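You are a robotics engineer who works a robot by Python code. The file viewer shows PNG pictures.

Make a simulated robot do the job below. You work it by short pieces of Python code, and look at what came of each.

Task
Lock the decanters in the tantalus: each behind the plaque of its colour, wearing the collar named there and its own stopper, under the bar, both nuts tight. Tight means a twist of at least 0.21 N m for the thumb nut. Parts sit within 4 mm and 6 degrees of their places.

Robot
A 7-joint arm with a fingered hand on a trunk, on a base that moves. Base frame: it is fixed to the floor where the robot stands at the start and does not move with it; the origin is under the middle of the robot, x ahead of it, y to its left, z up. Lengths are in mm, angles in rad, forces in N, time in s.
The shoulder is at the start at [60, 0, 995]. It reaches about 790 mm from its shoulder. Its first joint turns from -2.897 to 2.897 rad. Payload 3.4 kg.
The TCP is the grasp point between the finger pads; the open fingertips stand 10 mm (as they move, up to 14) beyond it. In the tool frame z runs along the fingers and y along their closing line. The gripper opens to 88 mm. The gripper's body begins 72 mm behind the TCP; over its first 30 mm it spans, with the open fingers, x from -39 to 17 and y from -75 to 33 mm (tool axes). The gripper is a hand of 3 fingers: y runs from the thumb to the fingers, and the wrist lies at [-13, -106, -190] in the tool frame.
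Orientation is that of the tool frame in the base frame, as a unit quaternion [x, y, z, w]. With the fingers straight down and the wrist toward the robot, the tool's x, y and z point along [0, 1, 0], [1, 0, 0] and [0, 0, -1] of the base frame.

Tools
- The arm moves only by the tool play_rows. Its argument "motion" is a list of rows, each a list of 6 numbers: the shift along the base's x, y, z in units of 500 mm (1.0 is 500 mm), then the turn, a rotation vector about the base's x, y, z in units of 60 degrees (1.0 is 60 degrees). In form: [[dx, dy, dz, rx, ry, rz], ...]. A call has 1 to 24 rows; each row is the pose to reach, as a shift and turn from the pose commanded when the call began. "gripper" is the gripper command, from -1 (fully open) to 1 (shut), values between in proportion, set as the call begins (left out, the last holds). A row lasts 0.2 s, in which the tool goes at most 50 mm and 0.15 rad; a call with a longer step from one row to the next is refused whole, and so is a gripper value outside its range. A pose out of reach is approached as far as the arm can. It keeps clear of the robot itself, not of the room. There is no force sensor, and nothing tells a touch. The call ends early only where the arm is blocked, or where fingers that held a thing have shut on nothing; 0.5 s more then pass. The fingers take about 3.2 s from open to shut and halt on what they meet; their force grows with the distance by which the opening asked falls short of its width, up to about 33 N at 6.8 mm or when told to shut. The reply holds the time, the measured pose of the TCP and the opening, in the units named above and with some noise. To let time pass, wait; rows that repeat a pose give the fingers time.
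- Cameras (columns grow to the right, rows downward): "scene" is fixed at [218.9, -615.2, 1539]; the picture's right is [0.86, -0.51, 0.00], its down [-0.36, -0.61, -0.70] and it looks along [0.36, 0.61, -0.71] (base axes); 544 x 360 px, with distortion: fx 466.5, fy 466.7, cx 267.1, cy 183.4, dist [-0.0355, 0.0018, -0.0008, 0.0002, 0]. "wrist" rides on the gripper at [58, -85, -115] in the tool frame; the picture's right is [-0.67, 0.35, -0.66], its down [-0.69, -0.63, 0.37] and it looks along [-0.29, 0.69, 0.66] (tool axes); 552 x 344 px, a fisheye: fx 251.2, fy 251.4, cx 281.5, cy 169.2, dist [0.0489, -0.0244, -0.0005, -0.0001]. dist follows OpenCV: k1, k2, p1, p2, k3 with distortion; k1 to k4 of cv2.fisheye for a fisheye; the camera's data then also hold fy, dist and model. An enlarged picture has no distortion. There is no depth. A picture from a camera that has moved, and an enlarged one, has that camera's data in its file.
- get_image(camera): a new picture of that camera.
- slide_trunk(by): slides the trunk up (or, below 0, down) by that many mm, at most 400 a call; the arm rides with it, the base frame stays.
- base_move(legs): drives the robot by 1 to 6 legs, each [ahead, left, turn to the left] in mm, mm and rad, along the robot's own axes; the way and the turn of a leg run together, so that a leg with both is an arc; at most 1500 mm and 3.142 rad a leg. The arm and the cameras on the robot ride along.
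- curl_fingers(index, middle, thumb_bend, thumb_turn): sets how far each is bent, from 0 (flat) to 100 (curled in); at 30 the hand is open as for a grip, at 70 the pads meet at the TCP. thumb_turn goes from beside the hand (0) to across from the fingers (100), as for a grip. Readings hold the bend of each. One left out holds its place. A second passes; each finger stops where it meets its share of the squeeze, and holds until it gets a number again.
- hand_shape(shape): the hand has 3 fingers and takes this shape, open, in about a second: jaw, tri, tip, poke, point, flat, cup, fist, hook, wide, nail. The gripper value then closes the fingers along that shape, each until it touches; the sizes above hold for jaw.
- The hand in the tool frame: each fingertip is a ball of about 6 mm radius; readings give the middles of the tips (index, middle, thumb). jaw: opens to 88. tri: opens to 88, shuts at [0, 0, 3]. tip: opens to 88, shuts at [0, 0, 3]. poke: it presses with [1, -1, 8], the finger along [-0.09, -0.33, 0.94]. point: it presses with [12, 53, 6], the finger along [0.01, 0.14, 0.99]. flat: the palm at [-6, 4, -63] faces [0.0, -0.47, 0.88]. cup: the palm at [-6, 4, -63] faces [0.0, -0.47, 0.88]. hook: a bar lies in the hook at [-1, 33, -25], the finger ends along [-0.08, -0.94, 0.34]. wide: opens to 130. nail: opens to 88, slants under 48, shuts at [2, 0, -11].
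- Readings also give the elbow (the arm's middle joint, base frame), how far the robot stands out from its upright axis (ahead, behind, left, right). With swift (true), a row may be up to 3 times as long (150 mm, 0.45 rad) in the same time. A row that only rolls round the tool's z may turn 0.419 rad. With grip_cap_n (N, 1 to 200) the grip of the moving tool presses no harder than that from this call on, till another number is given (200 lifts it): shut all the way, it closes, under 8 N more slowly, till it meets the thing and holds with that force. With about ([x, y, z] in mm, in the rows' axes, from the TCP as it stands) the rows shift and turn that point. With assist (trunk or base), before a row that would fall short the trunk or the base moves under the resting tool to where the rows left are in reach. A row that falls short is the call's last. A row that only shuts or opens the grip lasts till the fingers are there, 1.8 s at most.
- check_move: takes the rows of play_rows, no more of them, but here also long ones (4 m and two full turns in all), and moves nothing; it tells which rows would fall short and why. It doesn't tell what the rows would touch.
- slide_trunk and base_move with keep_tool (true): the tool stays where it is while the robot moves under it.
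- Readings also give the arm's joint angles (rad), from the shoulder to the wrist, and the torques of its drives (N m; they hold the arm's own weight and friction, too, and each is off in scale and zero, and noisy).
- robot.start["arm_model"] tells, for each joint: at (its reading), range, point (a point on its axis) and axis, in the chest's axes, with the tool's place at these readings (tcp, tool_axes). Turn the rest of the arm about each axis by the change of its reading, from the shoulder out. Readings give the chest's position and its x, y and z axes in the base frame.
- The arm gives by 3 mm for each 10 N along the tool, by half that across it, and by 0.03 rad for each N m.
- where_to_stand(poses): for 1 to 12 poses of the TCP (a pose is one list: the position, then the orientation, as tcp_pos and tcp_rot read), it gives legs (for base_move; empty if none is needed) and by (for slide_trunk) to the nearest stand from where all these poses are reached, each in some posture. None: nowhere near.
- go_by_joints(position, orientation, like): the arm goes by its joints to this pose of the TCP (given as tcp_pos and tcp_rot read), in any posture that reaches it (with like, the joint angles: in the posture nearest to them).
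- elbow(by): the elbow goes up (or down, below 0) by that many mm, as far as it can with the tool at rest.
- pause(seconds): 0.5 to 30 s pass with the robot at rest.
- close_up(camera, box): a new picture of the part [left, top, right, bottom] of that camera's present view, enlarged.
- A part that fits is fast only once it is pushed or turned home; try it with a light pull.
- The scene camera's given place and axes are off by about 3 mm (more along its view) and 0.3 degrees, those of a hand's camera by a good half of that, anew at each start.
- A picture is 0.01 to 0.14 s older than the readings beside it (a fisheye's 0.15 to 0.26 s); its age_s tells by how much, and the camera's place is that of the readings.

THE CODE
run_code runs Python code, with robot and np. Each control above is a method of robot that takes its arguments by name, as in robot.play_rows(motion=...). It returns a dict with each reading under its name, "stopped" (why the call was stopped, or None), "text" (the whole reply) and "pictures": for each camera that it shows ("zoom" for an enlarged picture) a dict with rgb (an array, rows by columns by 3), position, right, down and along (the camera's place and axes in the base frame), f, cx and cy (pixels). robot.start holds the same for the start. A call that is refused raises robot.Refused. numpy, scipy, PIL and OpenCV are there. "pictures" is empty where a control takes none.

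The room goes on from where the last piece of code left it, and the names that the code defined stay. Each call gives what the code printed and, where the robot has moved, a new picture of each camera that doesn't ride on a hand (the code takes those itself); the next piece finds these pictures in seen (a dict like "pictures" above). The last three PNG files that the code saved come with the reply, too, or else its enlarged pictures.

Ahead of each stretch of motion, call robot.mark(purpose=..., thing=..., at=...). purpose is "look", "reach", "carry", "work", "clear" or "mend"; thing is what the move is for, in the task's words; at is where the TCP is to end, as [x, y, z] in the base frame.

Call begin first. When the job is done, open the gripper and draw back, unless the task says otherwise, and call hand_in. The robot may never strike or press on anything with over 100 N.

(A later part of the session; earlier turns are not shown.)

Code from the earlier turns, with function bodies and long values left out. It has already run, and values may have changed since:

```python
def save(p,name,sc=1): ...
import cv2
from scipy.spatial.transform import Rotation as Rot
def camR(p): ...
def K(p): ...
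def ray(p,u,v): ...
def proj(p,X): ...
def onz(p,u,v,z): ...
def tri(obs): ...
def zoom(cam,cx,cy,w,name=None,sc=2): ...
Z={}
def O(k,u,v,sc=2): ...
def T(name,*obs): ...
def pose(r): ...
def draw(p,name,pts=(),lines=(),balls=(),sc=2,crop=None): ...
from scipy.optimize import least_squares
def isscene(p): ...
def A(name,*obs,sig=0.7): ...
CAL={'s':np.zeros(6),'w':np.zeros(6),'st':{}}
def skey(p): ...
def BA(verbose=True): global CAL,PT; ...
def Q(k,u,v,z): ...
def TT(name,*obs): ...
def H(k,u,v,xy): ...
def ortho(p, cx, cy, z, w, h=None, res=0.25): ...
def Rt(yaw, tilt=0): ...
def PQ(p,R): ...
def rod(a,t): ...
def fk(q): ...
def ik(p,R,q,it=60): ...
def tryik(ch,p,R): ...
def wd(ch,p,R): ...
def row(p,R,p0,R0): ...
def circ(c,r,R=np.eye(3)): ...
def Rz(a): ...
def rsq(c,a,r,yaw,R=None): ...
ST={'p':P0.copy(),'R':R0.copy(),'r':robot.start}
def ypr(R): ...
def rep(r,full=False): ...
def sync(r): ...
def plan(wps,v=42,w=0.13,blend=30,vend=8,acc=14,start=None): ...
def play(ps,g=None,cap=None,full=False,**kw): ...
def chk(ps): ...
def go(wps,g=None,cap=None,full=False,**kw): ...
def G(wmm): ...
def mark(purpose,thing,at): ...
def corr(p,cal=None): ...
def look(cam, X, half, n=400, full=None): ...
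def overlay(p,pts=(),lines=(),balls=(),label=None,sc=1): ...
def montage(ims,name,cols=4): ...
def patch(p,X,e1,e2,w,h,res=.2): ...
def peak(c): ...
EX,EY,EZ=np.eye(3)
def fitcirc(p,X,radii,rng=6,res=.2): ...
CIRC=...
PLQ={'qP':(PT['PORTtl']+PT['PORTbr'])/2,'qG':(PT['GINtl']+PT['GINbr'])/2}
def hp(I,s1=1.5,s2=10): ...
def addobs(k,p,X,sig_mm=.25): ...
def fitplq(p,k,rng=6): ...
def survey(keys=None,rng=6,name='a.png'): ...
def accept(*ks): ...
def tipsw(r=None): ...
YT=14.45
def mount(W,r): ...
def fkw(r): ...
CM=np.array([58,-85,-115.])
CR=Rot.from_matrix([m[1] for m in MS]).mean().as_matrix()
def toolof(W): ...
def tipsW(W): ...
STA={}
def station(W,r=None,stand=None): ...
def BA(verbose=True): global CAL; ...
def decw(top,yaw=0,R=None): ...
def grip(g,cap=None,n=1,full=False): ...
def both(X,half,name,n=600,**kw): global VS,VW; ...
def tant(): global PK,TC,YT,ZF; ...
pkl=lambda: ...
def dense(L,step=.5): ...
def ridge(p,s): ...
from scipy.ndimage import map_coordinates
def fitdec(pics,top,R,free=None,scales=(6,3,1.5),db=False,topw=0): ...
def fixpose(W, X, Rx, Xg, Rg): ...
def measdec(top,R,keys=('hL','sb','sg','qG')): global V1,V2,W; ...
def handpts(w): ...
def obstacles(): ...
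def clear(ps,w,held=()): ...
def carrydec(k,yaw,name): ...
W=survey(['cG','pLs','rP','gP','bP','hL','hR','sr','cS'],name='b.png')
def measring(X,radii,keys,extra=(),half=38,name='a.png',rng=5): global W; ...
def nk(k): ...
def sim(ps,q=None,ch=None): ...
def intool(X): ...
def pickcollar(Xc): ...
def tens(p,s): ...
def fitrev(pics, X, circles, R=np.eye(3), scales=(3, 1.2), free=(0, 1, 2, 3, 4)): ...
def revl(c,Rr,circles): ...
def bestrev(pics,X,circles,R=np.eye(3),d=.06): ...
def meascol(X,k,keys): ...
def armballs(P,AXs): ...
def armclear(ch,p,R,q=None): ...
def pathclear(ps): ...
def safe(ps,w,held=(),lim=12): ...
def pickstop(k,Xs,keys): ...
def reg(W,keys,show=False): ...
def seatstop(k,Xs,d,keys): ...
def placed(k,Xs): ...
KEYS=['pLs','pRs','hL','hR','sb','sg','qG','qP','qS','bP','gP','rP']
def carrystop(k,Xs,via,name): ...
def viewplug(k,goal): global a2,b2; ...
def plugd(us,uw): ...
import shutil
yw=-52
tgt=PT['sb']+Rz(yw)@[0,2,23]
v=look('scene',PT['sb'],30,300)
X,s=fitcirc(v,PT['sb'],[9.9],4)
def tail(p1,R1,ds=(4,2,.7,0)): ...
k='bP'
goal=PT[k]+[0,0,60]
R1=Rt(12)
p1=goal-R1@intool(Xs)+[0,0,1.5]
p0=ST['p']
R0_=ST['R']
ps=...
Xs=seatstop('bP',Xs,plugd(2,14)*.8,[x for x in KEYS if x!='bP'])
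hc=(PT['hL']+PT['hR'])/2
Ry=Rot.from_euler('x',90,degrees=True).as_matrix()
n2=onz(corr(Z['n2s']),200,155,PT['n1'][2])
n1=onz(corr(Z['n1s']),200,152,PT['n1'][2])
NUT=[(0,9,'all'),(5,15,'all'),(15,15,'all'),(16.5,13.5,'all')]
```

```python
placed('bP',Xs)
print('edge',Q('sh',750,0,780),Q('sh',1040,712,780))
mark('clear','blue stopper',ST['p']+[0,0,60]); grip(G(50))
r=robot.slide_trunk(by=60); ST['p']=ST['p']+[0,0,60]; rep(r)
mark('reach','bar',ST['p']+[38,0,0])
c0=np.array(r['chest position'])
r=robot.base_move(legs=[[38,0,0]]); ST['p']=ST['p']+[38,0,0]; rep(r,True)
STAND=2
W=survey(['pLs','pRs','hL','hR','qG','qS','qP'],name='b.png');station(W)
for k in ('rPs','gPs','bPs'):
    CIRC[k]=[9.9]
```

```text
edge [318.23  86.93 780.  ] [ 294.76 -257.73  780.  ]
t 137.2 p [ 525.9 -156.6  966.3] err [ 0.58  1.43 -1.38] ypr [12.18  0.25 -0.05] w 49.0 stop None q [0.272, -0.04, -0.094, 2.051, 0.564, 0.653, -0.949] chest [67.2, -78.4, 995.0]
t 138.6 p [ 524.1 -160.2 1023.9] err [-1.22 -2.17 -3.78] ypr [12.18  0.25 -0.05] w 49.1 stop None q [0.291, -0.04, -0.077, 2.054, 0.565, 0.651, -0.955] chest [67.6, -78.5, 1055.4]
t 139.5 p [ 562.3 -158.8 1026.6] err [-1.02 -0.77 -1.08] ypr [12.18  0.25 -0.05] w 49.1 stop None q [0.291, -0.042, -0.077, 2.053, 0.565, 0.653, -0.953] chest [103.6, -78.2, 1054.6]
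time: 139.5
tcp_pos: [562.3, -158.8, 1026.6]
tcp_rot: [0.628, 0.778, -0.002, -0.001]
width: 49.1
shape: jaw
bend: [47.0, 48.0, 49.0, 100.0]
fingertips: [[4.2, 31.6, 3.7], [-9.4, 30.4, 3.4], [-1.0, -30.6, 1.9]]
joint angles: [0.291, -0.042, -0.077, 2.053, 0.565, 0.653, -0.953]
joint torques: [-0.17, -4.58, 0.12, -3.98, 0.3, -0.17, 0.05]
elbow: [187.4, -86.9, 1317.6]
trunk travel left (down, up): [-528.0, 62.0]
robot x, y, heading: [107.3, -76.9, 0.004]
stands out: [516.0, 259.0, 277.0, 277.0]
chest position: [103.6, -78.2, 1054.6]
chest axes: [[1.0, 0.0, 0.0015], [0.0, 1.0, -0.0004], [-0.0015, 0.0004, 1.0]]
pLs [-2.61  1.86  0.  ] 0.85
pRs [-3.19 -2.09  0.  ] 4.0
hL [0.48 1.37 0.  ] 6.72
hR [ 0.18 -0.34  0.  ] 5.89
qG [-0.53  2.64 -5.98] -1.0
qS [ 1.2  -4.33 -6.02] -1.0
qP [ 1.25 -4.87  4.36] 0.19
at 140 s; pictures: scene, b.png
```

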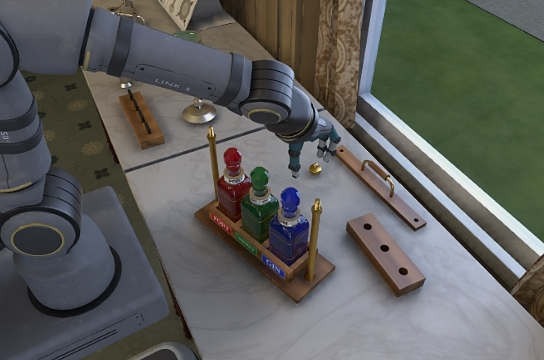

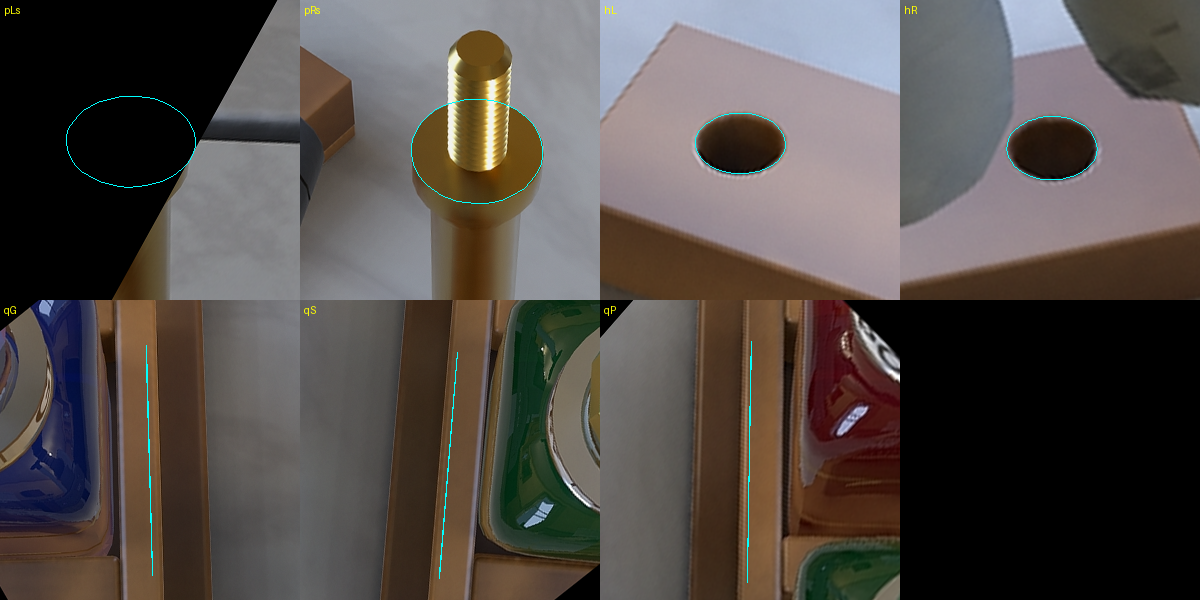

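```python
for k in ('rPs','gPs','bPs','pLs','pRs','hL','hR'):
    if k.endswith('Ps'): PT[k][2]=981.0
    v=look('scene',PT[k],25,300);X,s=fitcirc(v,PT[k],CIRC[k],3);print(k,X-PT[k],round(s,1),X-PT[k[:2]] if k.endswith('Ps') else '')
    if k.endswith('Ps'): PT[k]=X
for k in PLQ: print(k,fitplq(look('scene',PT[k],42,300),k)[0]-PT[k])
def reg(W,keys,sp=1.2,sr=2.):
    ob=[]
    for k in keys:
        if k not in CIRC and k not in PLQ: continue
        try: p=look('wrist',PT[k],42 if k in PLQ else max(CIRC[k])+12,300,W)
        except robot.Refused: p=None
        if p is None: continue
        X,s=fitplq(p,k,6) if k in PLQ else fitcirc(p,PT[k],CIRC[k],5)
        if s>(.8 if k in PLQ else 2.5): ob.append((k,p,proj(corr(p),X)[0]))
    key=skey(W)
    def res(x):
        cal=dict(CAL,st={key:x}); r=[(x-STA[key][0])/np.array([sp]*3+[sr]*3)]
        for k,p,uv in ob: r.append((proj(corr(p,cal),PT[k])[0]-uv)*np.linalg.norm(PT[k]-p['position'])/p['f']/.25)
        return np.concatenate(r)
    s=least_squares(res,STA[key][0],loss='soft_l1'); CAL['st'][key]=s.x; d=s.x-STA[key][0]; Rb=camR(W)
    print('reg',[o[0] for o in ob],Rb.T@d[:3],Rb.T@d[3:],round(s.cost,1),'tool-cmd',toolof(W)[0]-ST['p'])
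KEYS=['pLs','pRs','hL','hR','qG','qP','qS','rPs','gPs','bPs']
CAL['st'][skey(W)]=STA[skey(W)][0]
reg(W,KEYS,3,3); reg(W,KEYS)
```

```text
rPs [ 0.01 -0.18  0.  ] 4.2 [-0.12  0.79 35.8 ]
gPs [0.05 0.34 0.  ] 3.9 [ 0.53  0.4  35.8 ]
bPs [-0.08 -0.02  0.  ] 3.8 [ 0.38  0.43 35.8 ]
pLs [-0.02 -0.13  0.  ] 3.9 
pRs [-0.13 -0.27  0.  ] 4.2 
hL [-0.24 -0.52  0.  ] 4.5 
hR [0.17 0.25 0.  ] 6.6 
qP [ 0.04 -0.17 -0.11]
qG [ 0.2  -0.19 -0.25]
qS [ 0.16 -0.29 -0.14]
reg ['pRs', 'hL', 'hR', 'rPs', 'bPs'] [ 4.41  0.77 -3.18] [-1.68  2.64  1.18] 5.8 tool-cmd [ 3.21  0.22 -4.94]
reg ['pRs', 'hL', 'hR', 'rPs', 'bPs'] [ 4.38  0.75 -3.12] [-1.39  2.72  0.86] 9.2 tool-cmd [ 3.15  0.2  -4.89]
at 140 s; pictures: 753_zoom.png, 754_zoom.png, 755_zoom.png
```

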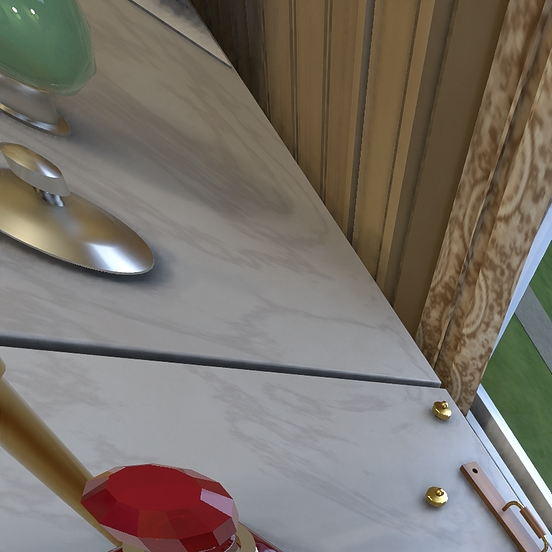

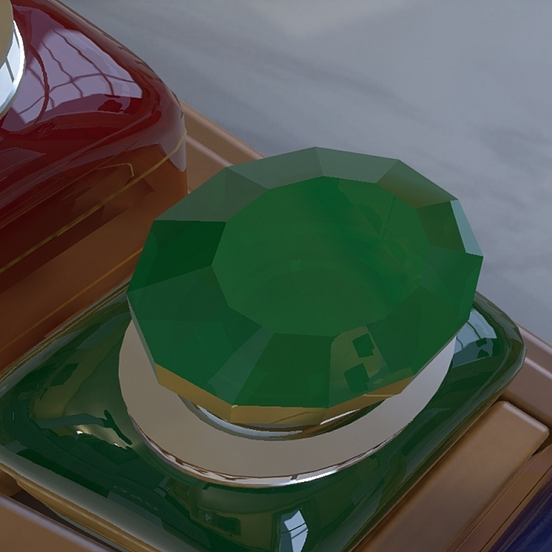

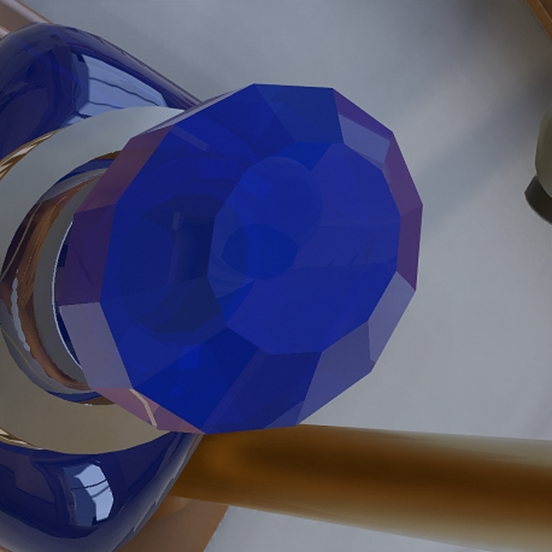

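```python
ST['p']=ST['p']+[3,0,-2.5]; OFFR=np.array([3,.5,-1.])
def station(W,r=None,stand=None):
    p,R=pose(r or ST['r']); Rb=W.get('Rb',camR(W)); Rtool=Rb.T@CR.T
    STA[skey(W)]=(np.r_[Rb@((p+Rtool@CM-W['position'])/2+OFFR),0,0,0],STAND if stand is None else stand)
d=PT['hL']-PT['hR']; YB=np.degrees(np.arctan2(-d[0],d[1])); HC=hc+[0,0,39]; print(YB,HC)
tgt=HC+Rz(YB)@[0,1.5,24]
ps=plan([([690,-118,1015],Rt(6)),(np.r_[tgt[:2],930],Rt(YB)),(tgt+[0,0,6],None)],blend=[70,50],v=38,acc=12,vend=7)+tail(tgt,Rt(YB),(2,0));safe(ps+[(tgt-[0,0,25],Rt(YB))],40)
mark('reach','bar',tgt-[0,0,22]); play(ps,g=G(38))
hl=lambda:[circ(HC+Rz(YB)@[0,s*28,0],7.8,Ry) for s in (-1,1)]
W=both(HC+[0,0,10],55,'a.png'); reg(W,KEYS); tw=tipsW(W)
montage([overlay(p,lines=hl(),balls=[(t,6) for t in tw]) for p in (VS,VW)],'a.png');print(intool(HC));save(W,'w.png',2)
```

```text
0.16715247756477244 [810.54 -84.67 831.07]
15 every row is in reach {'table': 40} arm [119. 110.]
t 143.4 p [806.4 -84.8 856. ] err [-4.14 -1.63  0.93] ypr [ 0.81  0.08 -0.08] w 38.1 stop None q [-0.023, 1.051, -0.119, 0.993, 0.251, 0.468, -0.201] chest [105.7, -77.8, 1055.7]
reg ['hL', 'hR'] [-2.56 -0.36  0.65] [-1.5   0.87  1.57] 2.4 tool-cmd [-3.75 -1.55  0.33]
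[ 0.04  3.81 24.32]
at 143 s; pictures: scene, a.png, w.png
```

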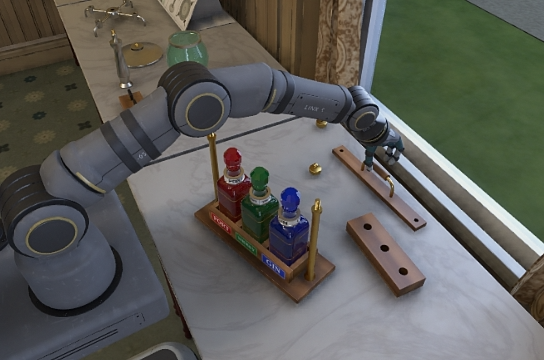

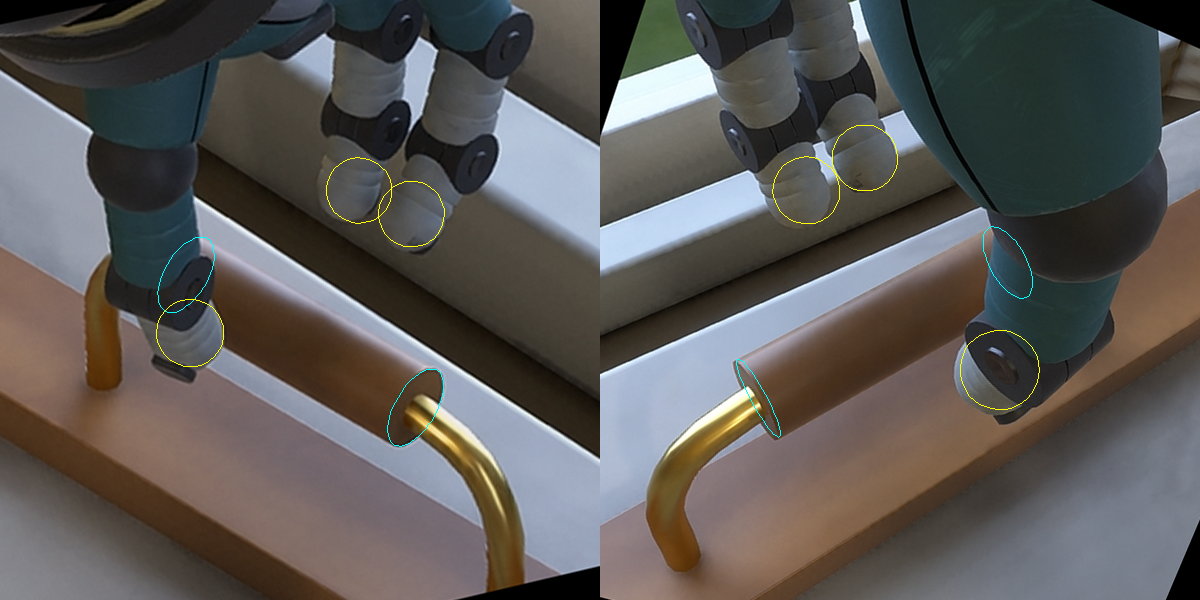

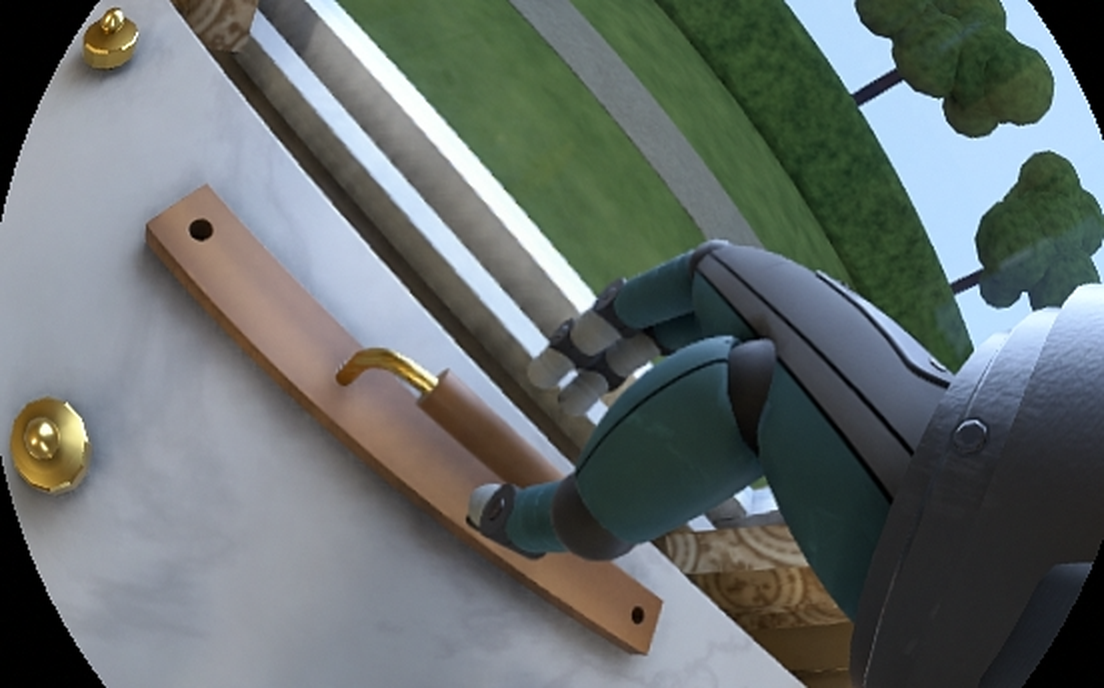

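```python
d=intool(HC); ST['p']=ST['p']-[3,0,-1.5]; OFFR=np.zeros(3); ST['R']=Rz(.4)@ST['R']
tgt=ST['p']+ST['R']@(d-[-1,-.3,2.3])
play(plan([(tgt,Rt(YB))],v=12,acc=6,vend=2))
W=both(HC,45,'a.png'); reg(W,KEYS); d=intool(HC); print(d,ypr(toolof(W)[1]))
assert abs(d[0]+1)<2.5 and abs(d[1])<2.2 and 0<d[2]<3.8
r=grip(1,cap=18);print(r['fingertips'])
def measbar(L,Rr,keys,rng=8):
    global W,BV
    W=robot.get_image(camera='wrist')['pictures']['wrist']; station(W); CAL['st'][skey(W)]=STA[skey(W)][0]
    if keys: reg(W,keys)
    out=[];ims=[];BV=[]
    for X in (L,Rr):
        vs=[look('scene',X-[0,0,8],30,400),look('wrist',X-[0,0,8],30,400,W)];BV.append(vs);ob=[]
        for p in vs:
            Y,s=fitcirc(p,X,[5.05],rng); ob.append((corr(p),*proj(corr(p),Y)[0]));print(' score',round(s,1),end='')
        X,res=tri(ob);print(X,res,'tool',intool(X));out.append(X)
        ims+=[overlay(p,lines=[circ(X,5.05)]) for p in vs]
    montage(ims,'a.png',2); d=out[0]-out[1];print('len',np.linalg.norm(d),'yaw',np.degrees(np.arctan2(-d[0],d[1])),'slope',np.degrees(np.arcsin(d[2]/260)));return out
KEYS=['pLs','pRs','qG','qP','qS','rPs','gPs','bPs']
hL,hR=measbar(PT['hL'],PT['hR'],())
both(HC,45,'b.png',lines=hl())
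```

```text
t 144.6 p [809.5 -82.4 833.9] err [-2.14 -0.31 -0.65] ypr [0.16 0.16 0.  ] w 38.1 stop None q [-0.028, 1.117, -0.124, 0.948, 0.251, 0.445, -0.183] chest [105.8, -77.7, 1055.7]
reg ['hL', 'hR'] [-1.04 -0.98  0.36] [-1.36  0.33  0.75] 1.0 tool-cmd [-2.39 -1.82 -0.57]
[-0.76  1.3   2.91] [ 0.16  0.04 -0.06]
t 146.5 p [809.3 -83.2 831.7] err [-2.34 -1.11 -2.85] ypr [0.16 0.16 0.  ] w 11.2 stop None q [-0.028, 1.117, -0.124, 0.949, 0.251, 0.445, -0.185] chest [105.9, -77.8, 1055.7]
[[5.4, 9.7, 3.1], [-9.3, 9.6, 3.0], [-0.2, -13.2, 2.1]]
 score 4.8 score 5.5[811.89  45.89 791.05] [0.2, 0.2] tool [129.18   2.23  40.61]
 score 6.4 score 3.9[ 808.08 -214.55  792.72] [0.2, 0.2] tool [-131.26   -1.46   38.84]
len 260.47293897140594 yaw -0.8395417016212193 slope -0.3691820073742483
at 147 s; pictures: scene, a.png, b.png
```

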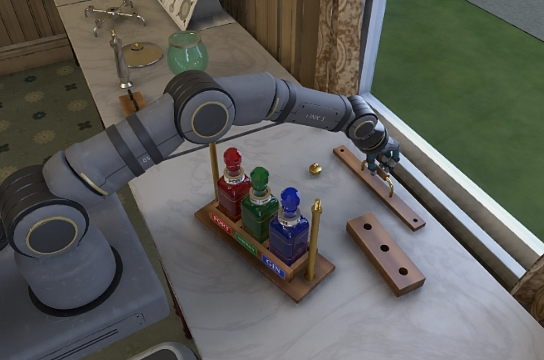

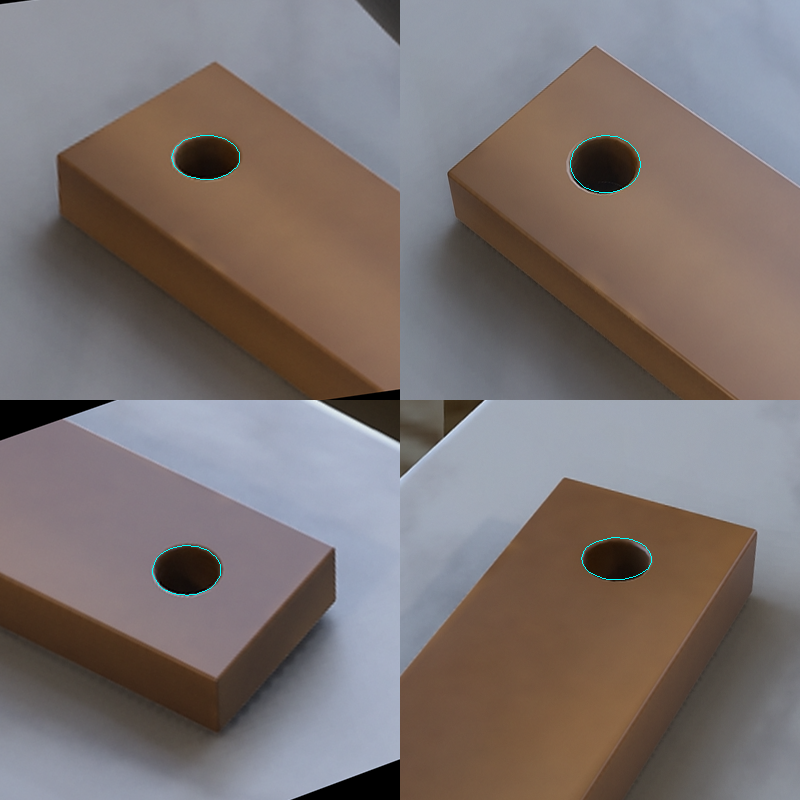

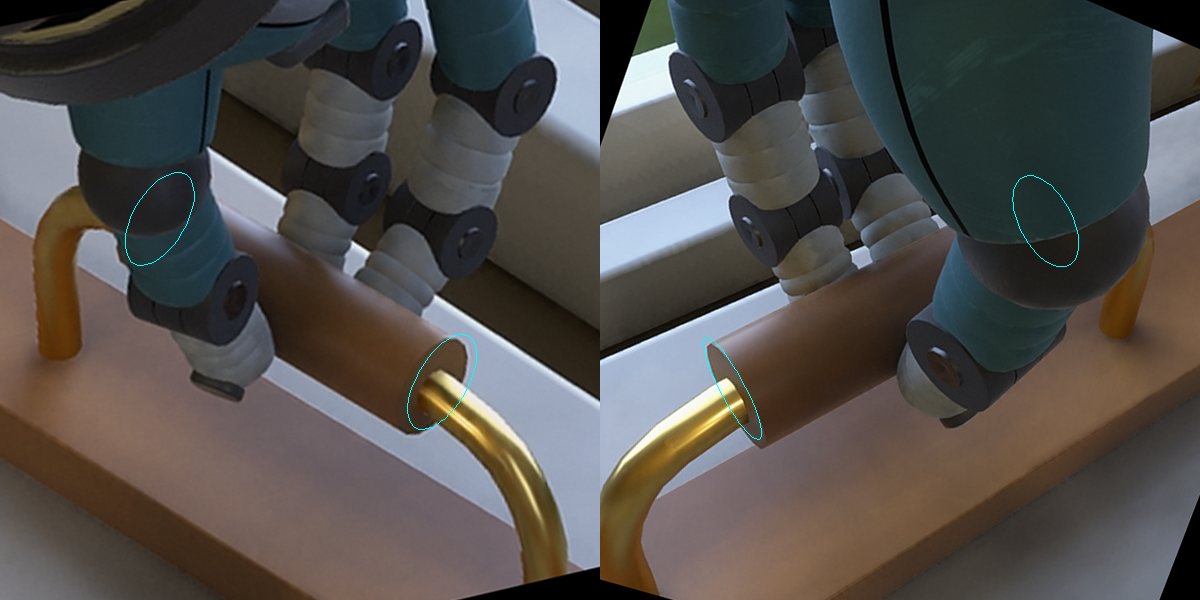

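```python
tant(); CIRC.pop('hL');CIRC.pop('hR')
tL,tR=intool(hL),intool(hR); tC=(tL+tR)/2
R1=Rt(YT+.8); gC=(PT['pLs']+PT['pRs'])/2+[0,0,21+12+12]; p1=gC-R1@tC+[0,0,1]; p0=ST['p']
ps=plan([(p0+[-5,0,90],None),([680,-87,1085],Rt(8)),(p1+[0,0,28],R1),(p1+[0,0,5],None)],blend=[60,70,22],v=32,acc=8,vend=5)+tail(p1,R1,(2,.5,0))
safe(ps,12,[[s*x,y,46,6] for s in (-1,1) for x in (115,130,145) for y in (-10,0,10)],lim=8)
mark('carry','bar',p1-[0,0,33]); play(ps)
hL,hR=measbar(p1+R1@tL,p1+R1@tR,KEYS,12);print(hL-PT['pLs'],hR-PT['pRs'],ST['r']['fingertips']);save(W,'w.png',2)
```

```text
14.578665323731121 [505.48 -91.37 829.2 ] {'r': array([486.84, -19.69, 829.2 ]), 'g': array([505.48, -91.37, 829.2 ]), 'b': array([ 524.13, -163.04,  829.2 ])}
22 every row is in reach {'postL': (13, 21), 'postR': (13, 21), 'table': 4} arm [125. 124.]
t 151.9 p [ 505.5  -89.9 1067.8] err [ 0.7   0.53 -2.26] ypr [15.11  0.43 -0.19] w 11.3 stop None q [0.052, -0.372, -0.126, 2.213, 0.321, 0.735, -0.627] chest [105.4, -78.9, 1054.9]
reg [] [0. 0. 0.] [0. 0. 0.] 0.0 tool-cmd [ 0.64  0.41 -1.93]
 score 3.8 score 3.2[ 472.88   33.6  1026.83] [0.7, 0.7] tool [127.98   0.94  40.84]
 score 4.2 score 4.0[ 537.3  -217.79 1031.77] [0.3, 0.3] tool [-131.52   -2.3    36.85]
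len 259.5522610467828 yaw 14.374412349633023 slope -1.0887649148167915
[ 0.16 -0.84 42.49] [-0.89 -0.68 47.42] [[5.4, 9.7, 3.1], [-9.0, 10.4, 3.0], [-0.2, -13.2, 2.1]]
at 152 s; pictures: scene, a.png, w.png
```

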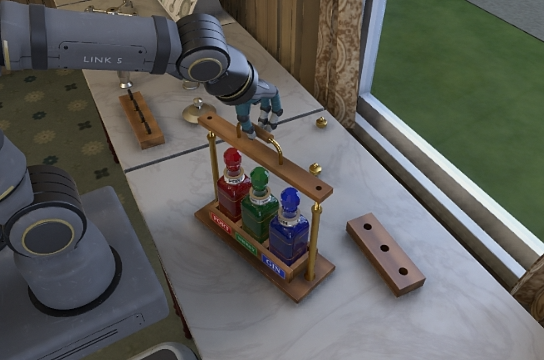

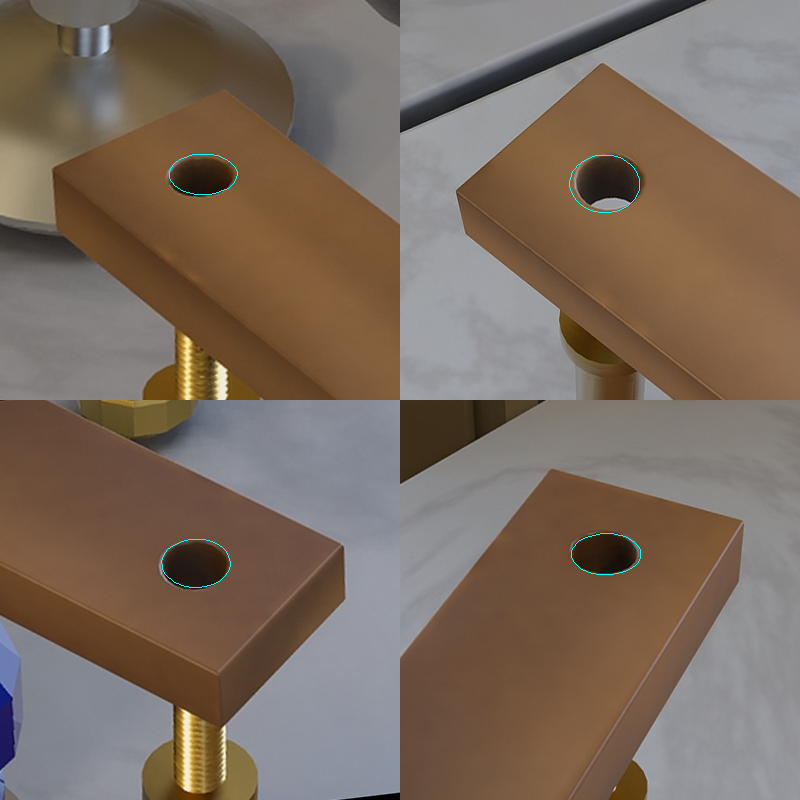

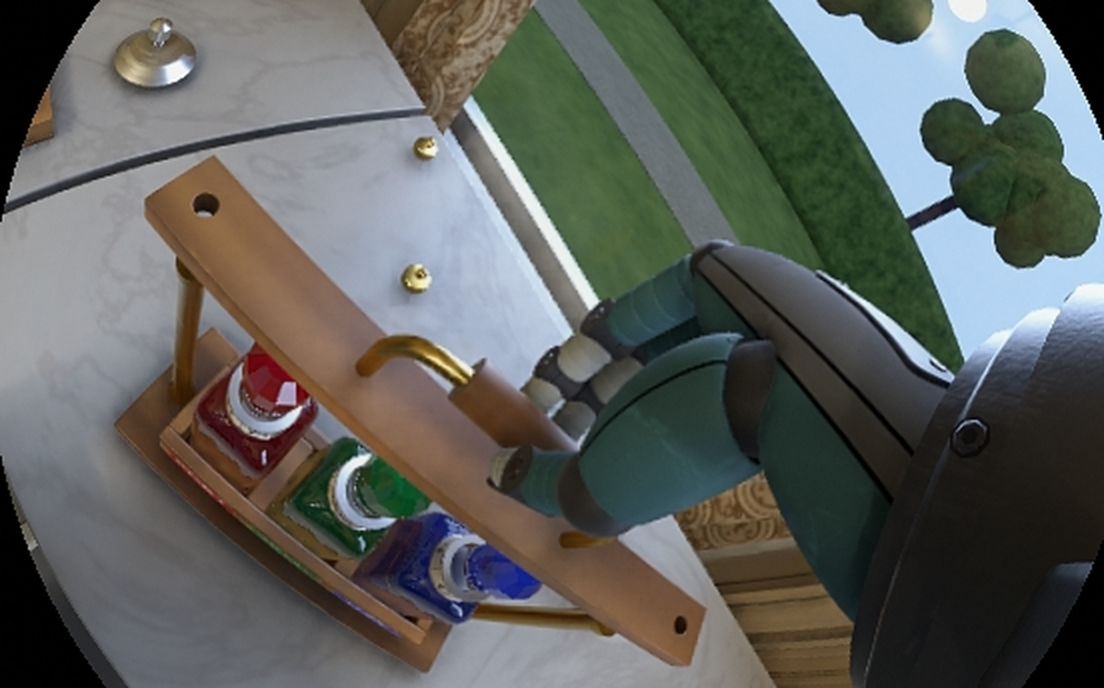

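```python
def fitball(p,X,rad=6.,rng=5):
    p=corr(p); d=np.linalg.norm(X-p['position']); sc=p['f']/d; uv=proj(p,X)[0]; m=tens(p,1.0)
    t=np.radians(np.arange(130,411,3.)); g=np.arange(-int(rng*sc),int(rng*sc)+1); U,V=np.meshgrid(g,g)
    cu=uv[0]+U[...,None]+rad*sc*np.cos(t);cv=uv[1]+V[...,None]+rad*sc*np.sin(t)
    S=(map_coordinates(m[0],[cv,cu],order=1)*np.cos(2*t)+map_coordinates(m[1],[cv,cu],order=1)*np.sin(2*t)).mean(2)
    dx,dy,s=peak(S); o,dd=ray(p,uv[0]+dx,uv[1]+dy); return o+dd*d,s
def fitshaft(p,X,rad,hh=8,rng=4):
    v=X-corr(p)['position']; e=np.cross(v,EZ);e/=np.linalg.norm(e); res=.1
    I=patch(p,X,e,EZ,2*(rad+rng+1)+.15,2*hh,res); g=np.linalg.norm(np.gradient(cv2.GaussianBlur(I,(0,0),1.5),axis=1),axis=2).mean(0); g=np.sqrt(g)
    x=(np.arange(len(g))-(len(g)-1)/2)*res; c=np.arange(-rng,rng,.05); S=np.interp(c-rad,x,g)+np.interp(c+rad,x,g)
    return c[np.argmax(S)],e,S.max()
PT['n1']=n1.copy();PT['n2']=n2.copy()
for k in ('n1','n2'):
    X,s=fitball(Z[k+'s'],PT[k]); print(k,X-PT[k],s); PT[k]=onz(corr(Z[k+'s']),*proj(corr(Z[k+'s']),X)[0],802.4)
ims=[]
for k in ('n1','n2'):
    p=look('wrist',PT[k],20,300,W);X,s=fitball(p,PT[k]);print(k,X-PT[k],s);ims.append(overlay(p,balls=[(X,6)]))
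for k in ('pLs','pRs'):
    for cam in ('scene','wrist'):
        X=PT[k]-[0,0,28];p=look(cam,X,20,300,W if cam=='wrist' else None)
        best=max([(fitshaft(p,X,r)[2],r) for r in np.arange(5.8,7.4,.1)]);c,e,s=fitshaft(p,X,best[1]);print(k,cam,best,c)
        ims.append(overlay(p,lines=[[X+e*(c+sg*best[1])+EZ*dz for dz in(-8,8)] for sg in(-1,1)]))
for k in ('rPs','gPs','bPs'):
    p=look('wrist',PT[k],22,300,W);X,s=fitcirc(p,PT[k],[9.9],4);print(k,X-PT[k],s);ims.append(overlay(p,lines=[circ(X,9.9)]))
montage(ims,'a.png',5)
```

```text
n1 [-0.18 -0.01 -0.13] 45.06675702933617
n2 [-0.06 -0.08 -0.14] 52.226218817348894
n1 [ 1.2  -0.52  0.86] 60.14905981957627
n2 [ 1.05 -0.89  0.66] 49.817697754303296
pLs scene (np.float64(7.547323465347252), np.float64(6.399999999999998)) -1.4210854715202004e-14
pLs wrist (np.float64(6.364410877227659), np.float64(6.399999999999998)) 1.899999999999979
pRs scene (np.float64(9.275038719177179), np.float64(6.499999999999997)) 0.19999999999998508
pRs wrist (np.float64(6.145762205123883), np.float64(6.299999999999998)) -1.3000000000000096
rPs [ 2.35 -0.07  0.  ] 1.6122426986694336
gPs [ 2.28 -0.21  0.  ] 0.9196813106536865
bPs [ 2.09 -0.38  0.  ] 1.1149749755859375
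at 152 s; pictures: a.png
```

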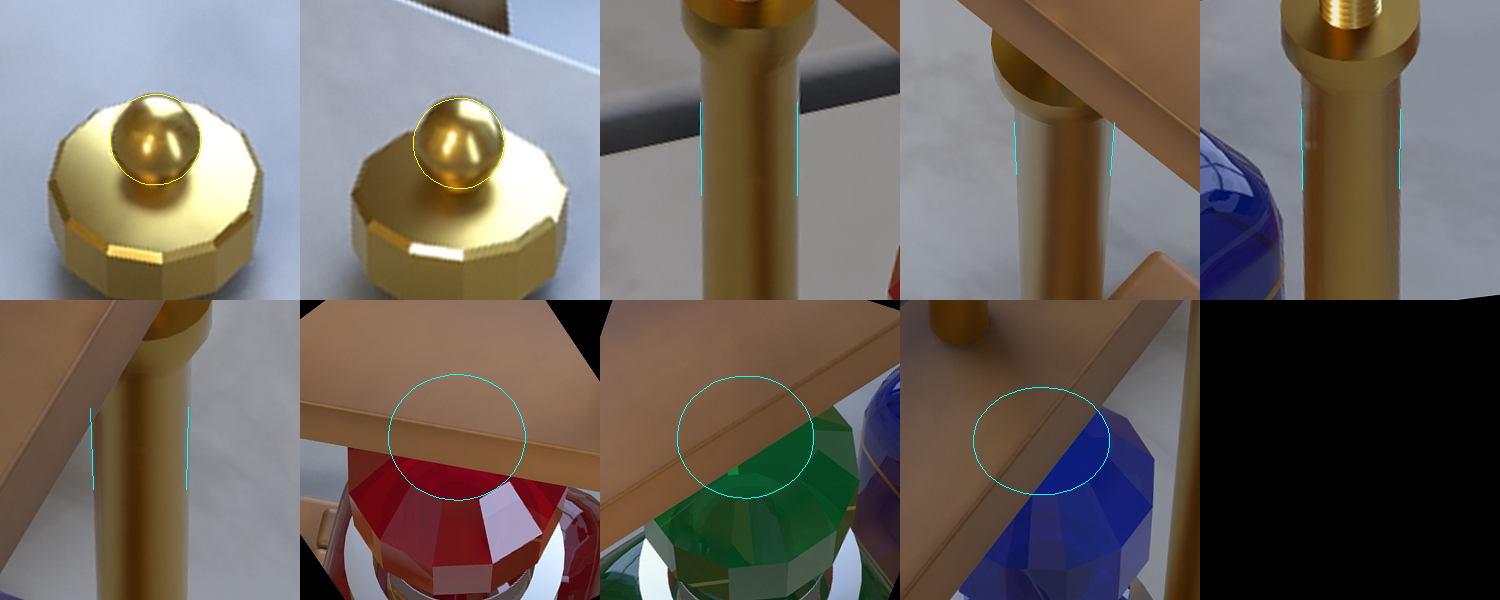

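```python
BALLS=['n1','n2']; SHAFT={'shL':'pLs','shR':'pRs'}
PT['pRs'][:2]+=[0,-.15]
def reg(W,keys,sp=1.4,sr=2.):
    ob=[];key=skey(W)
    for k in keys:
        try:
            if k in SHAFT:
                for dz in (34,110):
                    X0=PT[SHAFT[k]]-[0,0,dz];p=look('wrist',X0,20,300,W)
                    if p is None: continue
                    c,e,s=fitshaft(p,X0,6.4)
                    if s>4.8 and abs(c)<3.8: ob.append((k,p,X0,proj(corr(p),X0+c*e)[0],np.array([1,0])))
                continue
            if k not in CIRC and k not in PLQ and k not in BALLS: continue
            p=look('wrist',PT[k],42 if k in PLQ else 22,300,W)
        except robot.Refused: continue
        if p is None: continue
        X,s=fitplq(p,k,6) if k in PLQ else fitball(p,PT[k]) if k in BALLS else fitcirc(p,PT[k],CIRC[k],5)
        if s>(.8 if k in PLQ else 35 if k in BALLS else 2.3): ob.append((k,p,PT[k],proj(corr(p),X)[0],np.ones(2)))
    def res(x):
        cal=dict(CAL,st={key:x}); r=[(x-STA[key][0])/np.array([sp]*3+[sr]*3)]
        for k,p,X,uv,wt in ob: r.append(wt*(proj(corr(p,cal),X)[0]-uv)*np.linalg.norm(X-p['position'])/p['f']/.25)
        return np.concatenate(r)
    s=least_squares(res,STA[key][0],loss='soft_l1'); CAL['st'][key]=s.x; d=s.x-STA[key][0]; Rb=camR(W)
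    print('reg',[o[0] for o in ob],Rb.T@d[:3],Rb.T@d[3:],round(s.cost,1),'tool-cmd',toolof(W)[0]-ST['p'])
KEYS=['shL','shR','n1','n2','qG','qP','qS','rPs','gPs','bPs']
hL,hR=measbar(hL,hR,KEYS,5);print(hL-PT['pLs'],hR-PT['pRs'])
```

```text
reg ['shL', 'shR', 'shR', 'n1', 'n2'] [-1.86  0.41  0.08] [ 0.08  0.2  -0.08] 1.0 tool-cmd [-1.25  0.82 -1.87]
 score 3.8 score 3.7[ 472.32   34.31 1026.05] [0.2, 0.2] tool [127.93   2.31  41.68]
 score 4.2 score 3.8[ 536.53 -218.06 1031.64] [0.5, 0.5] tool [-132.48   -1.38   37.02]
len 260.4729379799095 yaw 14.27311752094277 slope -1.2323589472676377
[-0.39 -0.13 41.71] [-1.66 -0.81 47.29]
at 152 s; pictures: a.png
```

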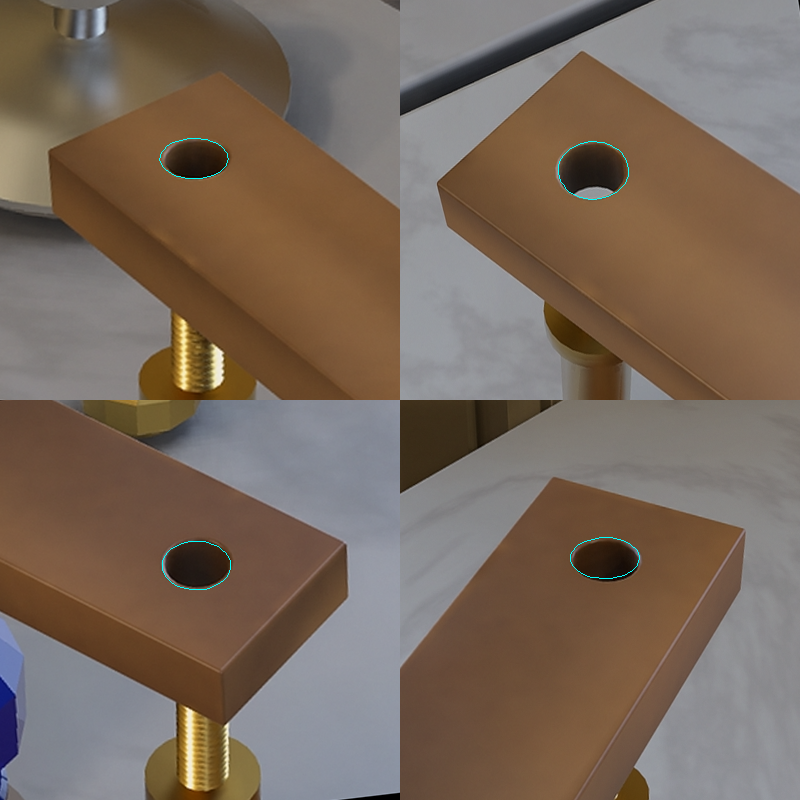

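```python
cLf=TT('Lf',(BV[0][0],48,150,1),(BV[0][1],38,183,1));cLb=TT('Lb',(BV[0][0],220,71,1),(BV[0][1],181,51,1))
cRf=TT('Rf',(BV[1][0],221,272,1),(BV[1][1],345,129,1));cRb=TT('Rb',(BV[1][0],347,143,1),(BV[1][1],152,77,1))
rl=[np.degrees(np.arcsin((b-f)[2]/np.linalg.norm(b-f))) for f,b in ((cLf,cLb),(cRf,cRb))];print(rl)
def barpose(hL,hR,roll):
    y=hL-hR;y/=np.linalg.norm(y);x=np.cross(y,EZ);x/=np.linalg.norm(x);x=rod(y,-np.radians(roll))@x;return (hL+hR)/2,np.c_[x,y,np.cross(x,y)]
Xb,Rb_=barpose(hL,hR,np.mean(rl)); PC=(PT['pLs']+PT['pRs'])/2
Wk=W;H0=Xb+39*Rb_[:,2]
a=look('scene',H0,45,600);b=look('wrist',H0,45,600,W)
montage([overlay(p,lines=[circ(H0+s*28*Rb_[:,1],7.8,Rb_@Ry) for s in (-1,1)]) for p in (a,b)],'b.png')
```

```text
Lf [ 453.24   45.67 1025.05] [0.2, 0.2]
Lb [ 484.05   54.18 1025.48] [0.4, 0.4]
Rf [ 525.15 -237.17 1031.4 ] [0.4, 0.4]
Rb [ 555.92 -229.34 1032.28] [0.3, 0.3]
[np.float64(0.7700514159462764), np.float64(1.5857379182901175)]
at 152 s; pictures: b.png
```

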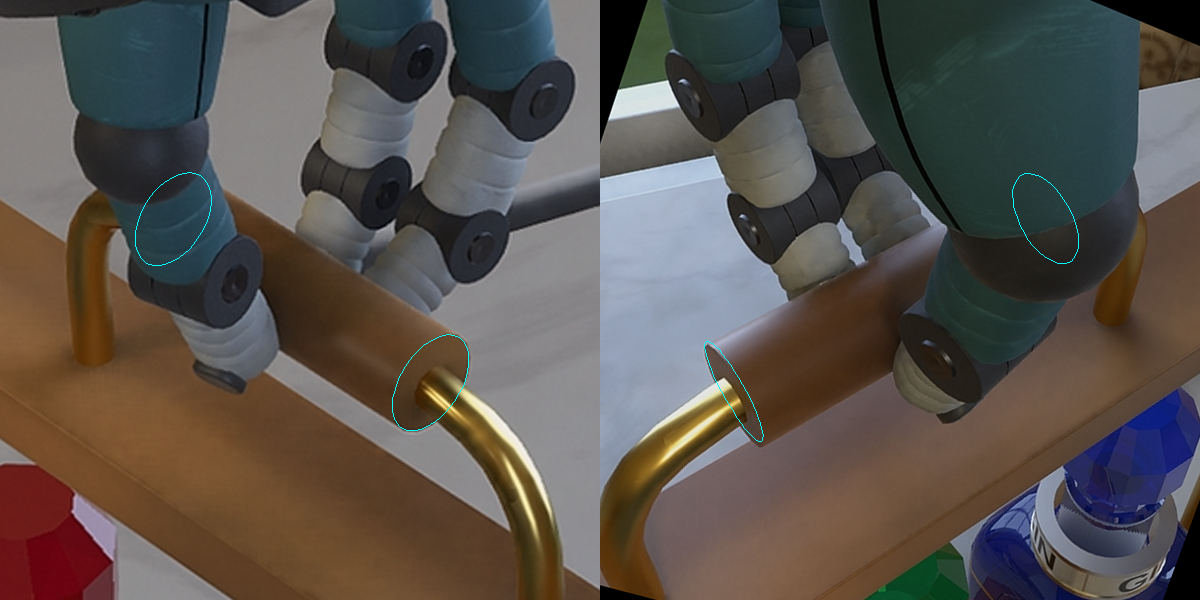

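```python
d=PT['pLs']-PT['pRs'];YT=np.degrees(np.arctan2(-d[0],d[1]))
tL,tR=intool(hL),intool(hR)
p1,R1=fixpose(W,Xb,Rb_,PC+[0,0,21+12+2.5],Rz(YT)); p1=p1+[-.4,.3,0]
play(plan([(p1+[0,0,1],R1)],v=5,w=.02,acc=5,vend=3)+[(p1,R1)])
hL,hR=measbar(PT['pLs']+[0,0,35.5],PT['pRs']+[0,0,35.5],KEYS,6);print(hL-PT['pLs'],hR-PT['pRs'],ST['r']['fingertips'])
```

```text
t 153.3 p [ 505.9  -91.7 1059.8] err [-0.51 -1.41 -1.3 ] ypr [15.7   1.43  0.93] w 11.3 stop None q [0.042, -0.34, -0.147, 2.211, 0.344, 0.737, -0.656] chest [105.4, -78.9, 1054.9]
reg ['shL', 'shR', 'shR', 'n1', 'n2', 'qG', 'qP', 'qS'] [ 0.44  0.56 -0.08] [-1.25  1.05  0.04] 2.3 tool-cmd [-0.71  0.33 -1.53]
 score 3.9 score 3.9[ 471.95   35.04 1018.54] [0.5, 0.5] tool [128.78   2.42  43.11]
 score 4.4 score 3.7[ 538.61 -217.14 1020.44] [0.1, 0.1] tool [-131.97   -1.92   37.03]
len 260.8541029387268 yaw 14.80651533699673 slope -0.4188368250717456
[-0.77  0.61 34.2 ] [ 0.42  0.12 36.09] [[5.4, 9.7, 3.1], [-9.0, 10.4, 3.0], [-0.2, -13.2, 2.1]]
at 153 s; pictures: scene, a.png
```

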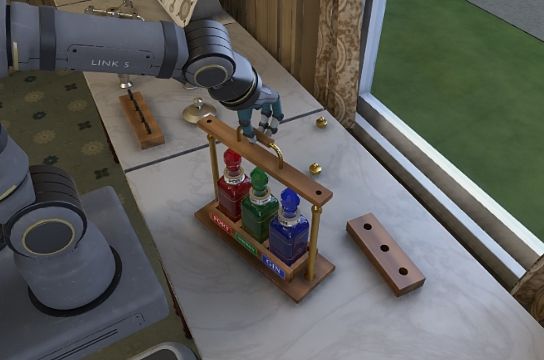

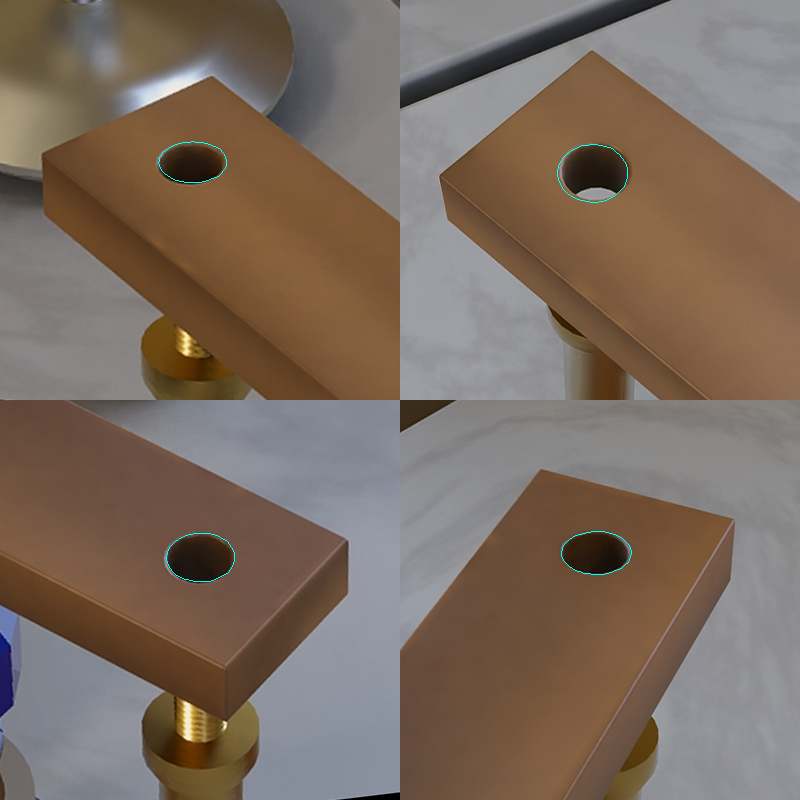

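```python
p0=ST['p']+[.1,-.3,0];R1=Rz(-.2)@ST['R'];z0=(hL[2],hR[2])
play([(p0-[0,0,dz],R1) for dz in (1,3,5.5,8)])
hL,hR=measbar(hL-[0,0,8],hR-[0,0,8],KEYS,6);print(hL-PT['pLs'],hR-PT['pRs'],ST['r']['fingertips'],ST['r']['joint torques'])
if hL[2]-PT['pLs'][2]<30 and hR[2]-PT['pRs'][2]<30.5:
    D=(hL[2]+hR[2])/2-PC[2]-11.8+1.5; p0=ST['p']
    play([(p0-[0,0,f*D],R1) for f in (.2,.45,.7,.9,1)])
    hL,hR=measbar(PT['pLs']+[0,0,12],PT['pRs']+[0,0,12],KEYS,4);print(hL-PT['pLs'],hR-PT['pRs'],ST['r']['fingertips'],ST['r']['joint torques'])
```

```text
t 154.6 p [ 505.1  -92.1 1051. ] err [-1.41 -1.51 -2.1 ] ypr [15.12  1.45  0.76] w 7.4 stop None q [0.04, -0.337, -0.148, 2.234, 0.349, 0.709, -0.66] chest [105.4, -78.9, 1054.9]
reg ['shR', 'shR', 'n1', 'n2', 'qG', 'qP', 'qS', 'bPs'] [-0.04  1.27  0.09] [-0.94 -0.34  0.87] 3.3 tool-cmd [-1.24  0.5  -1.94]
 score 0.3 score 0.7[ 473.3    27.37 1019.7 ] [0.7, 0.7] tool [121.25   0.76  33.25]
 score -1.0 score 1.2[ 541.18 -217.12 1006.39] [3.0, 3.0] tool [-132.65    2.3    42.77]
len 254.08832538818604 yaw 15.517272443443252 slope 2.932984517275766
[ 0.58 -7.07 35.36] [ 3.    0.13 22.04] [[4.9, 3.0, -0.1], [-8.4, 4.4, -0.6], [-0.6, -1.5, -0.9]] [-0.17, -2.8, 0.05, -4.8, 0.23, -0.26, 0.09]
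at 155 s; pictures: scene, a.png
```

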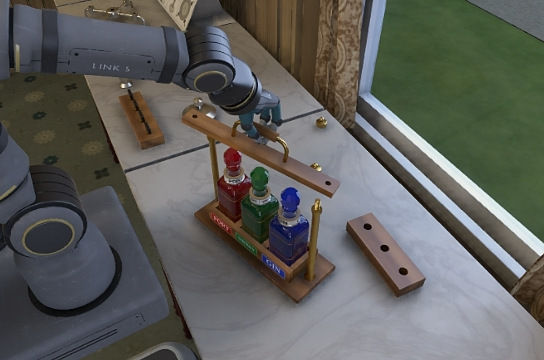

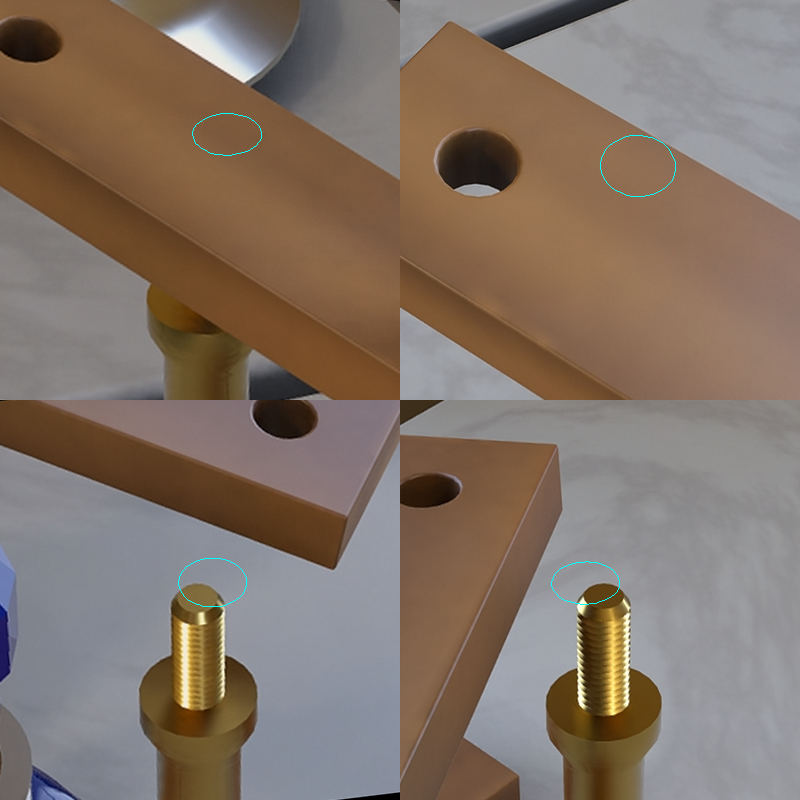

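```python
print(ST['r']['text'])
W=both(ST['p']+[0,0,5],45,'b.png',n=700); reg(W,KEYS)
L=TT('L',(BV[0][0],29,40,1),(BV[0][1],78,162,1));Rr=TT('R',(BV[1][0],283,17,1),(BV[1][1],31,90,1))
hL,hR=measbar(L,Rr,KEYS,8);print(hL-PT['pLs'],hR-PT['pRs'])
both(PC+[0,0,30],170,'c.png',n=750)
```

```text
time: 154.6
tcp_pos: [505.1, -92.1, 1051.0]
tcp_rot: [0.608, 0.794, -0.006, -0.013]
width: 7.4
shape: jaw
bend: [72.0, 72.0, 67.0, 100.0]
fingertips: [[4.9, 3.0, -0.1], [-8.4, 4.4, -0.6], [-0.6, -1.5, -0.9]]
joint angles: [0.04, -0.337, -0.148, 2.234, 0.349, 0.709, -0.66]
joint torques: [-0.17, -2.8, 0.05, -4.8, 0.23, -0.26, 0.09]
elbow: [114.4, -82.7, 1309.1]
joints allow a turn about the tool's z of: [3.142, -2.618]
trunk travel left (down, up): [-528.0, 62.0]
robot x, y, heading: [107.3, -76.8, 0.004]
stands out: [444.0, 259.0, 277.0, 277.0]
chest position: [105.4, -78.9, 1054.9]
chest axes: [[1.0, 0.0, 0.0006], [0.0, 1.0, -0.0005], [-0.0006, 0.0005, 1.0]]
reg ['shR', 'shR', 'n1', 'n2', 'qG', 'qP', 'qS', 'bPs'] [-0.04  1.33  0.18] [-1.1  -0.25  0.79] 3.5 tool-cmd [-1.25  0.53 -1.85]
L [ 443.63   19.71 1050.42] [3.2, 3.2]
R [ 562.61 -207.51 1019.75] [0.4, 0.4]
reg ['shR', 'shR', 'n1', 'n2', 'qG', 'qP', 'qS', 'bPs'] [-0.03  1.27  0.09] [-0.95 -0.33  0.86] 3.3 tool-cmd [-1.23  0.5  -1.94]
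 score 3.5 score 1.8[ 443.16   19.27 1050.76] [2.8, 2.8] tool [121.81 -31.17   2.94]
 score 4.8 score 2.7[ 563.46 -207.34 1019.82] [0.3, 0.3] tool [-128.86   26.04   28.83]
len 258.4177454982141 yaw 27.962759334294777 slope 6.833802807058682
[-29.56 -15.17  66.42] [25.27  9.92 35.47]
at 155 s; pictures: b.png, a.png, c.png
```

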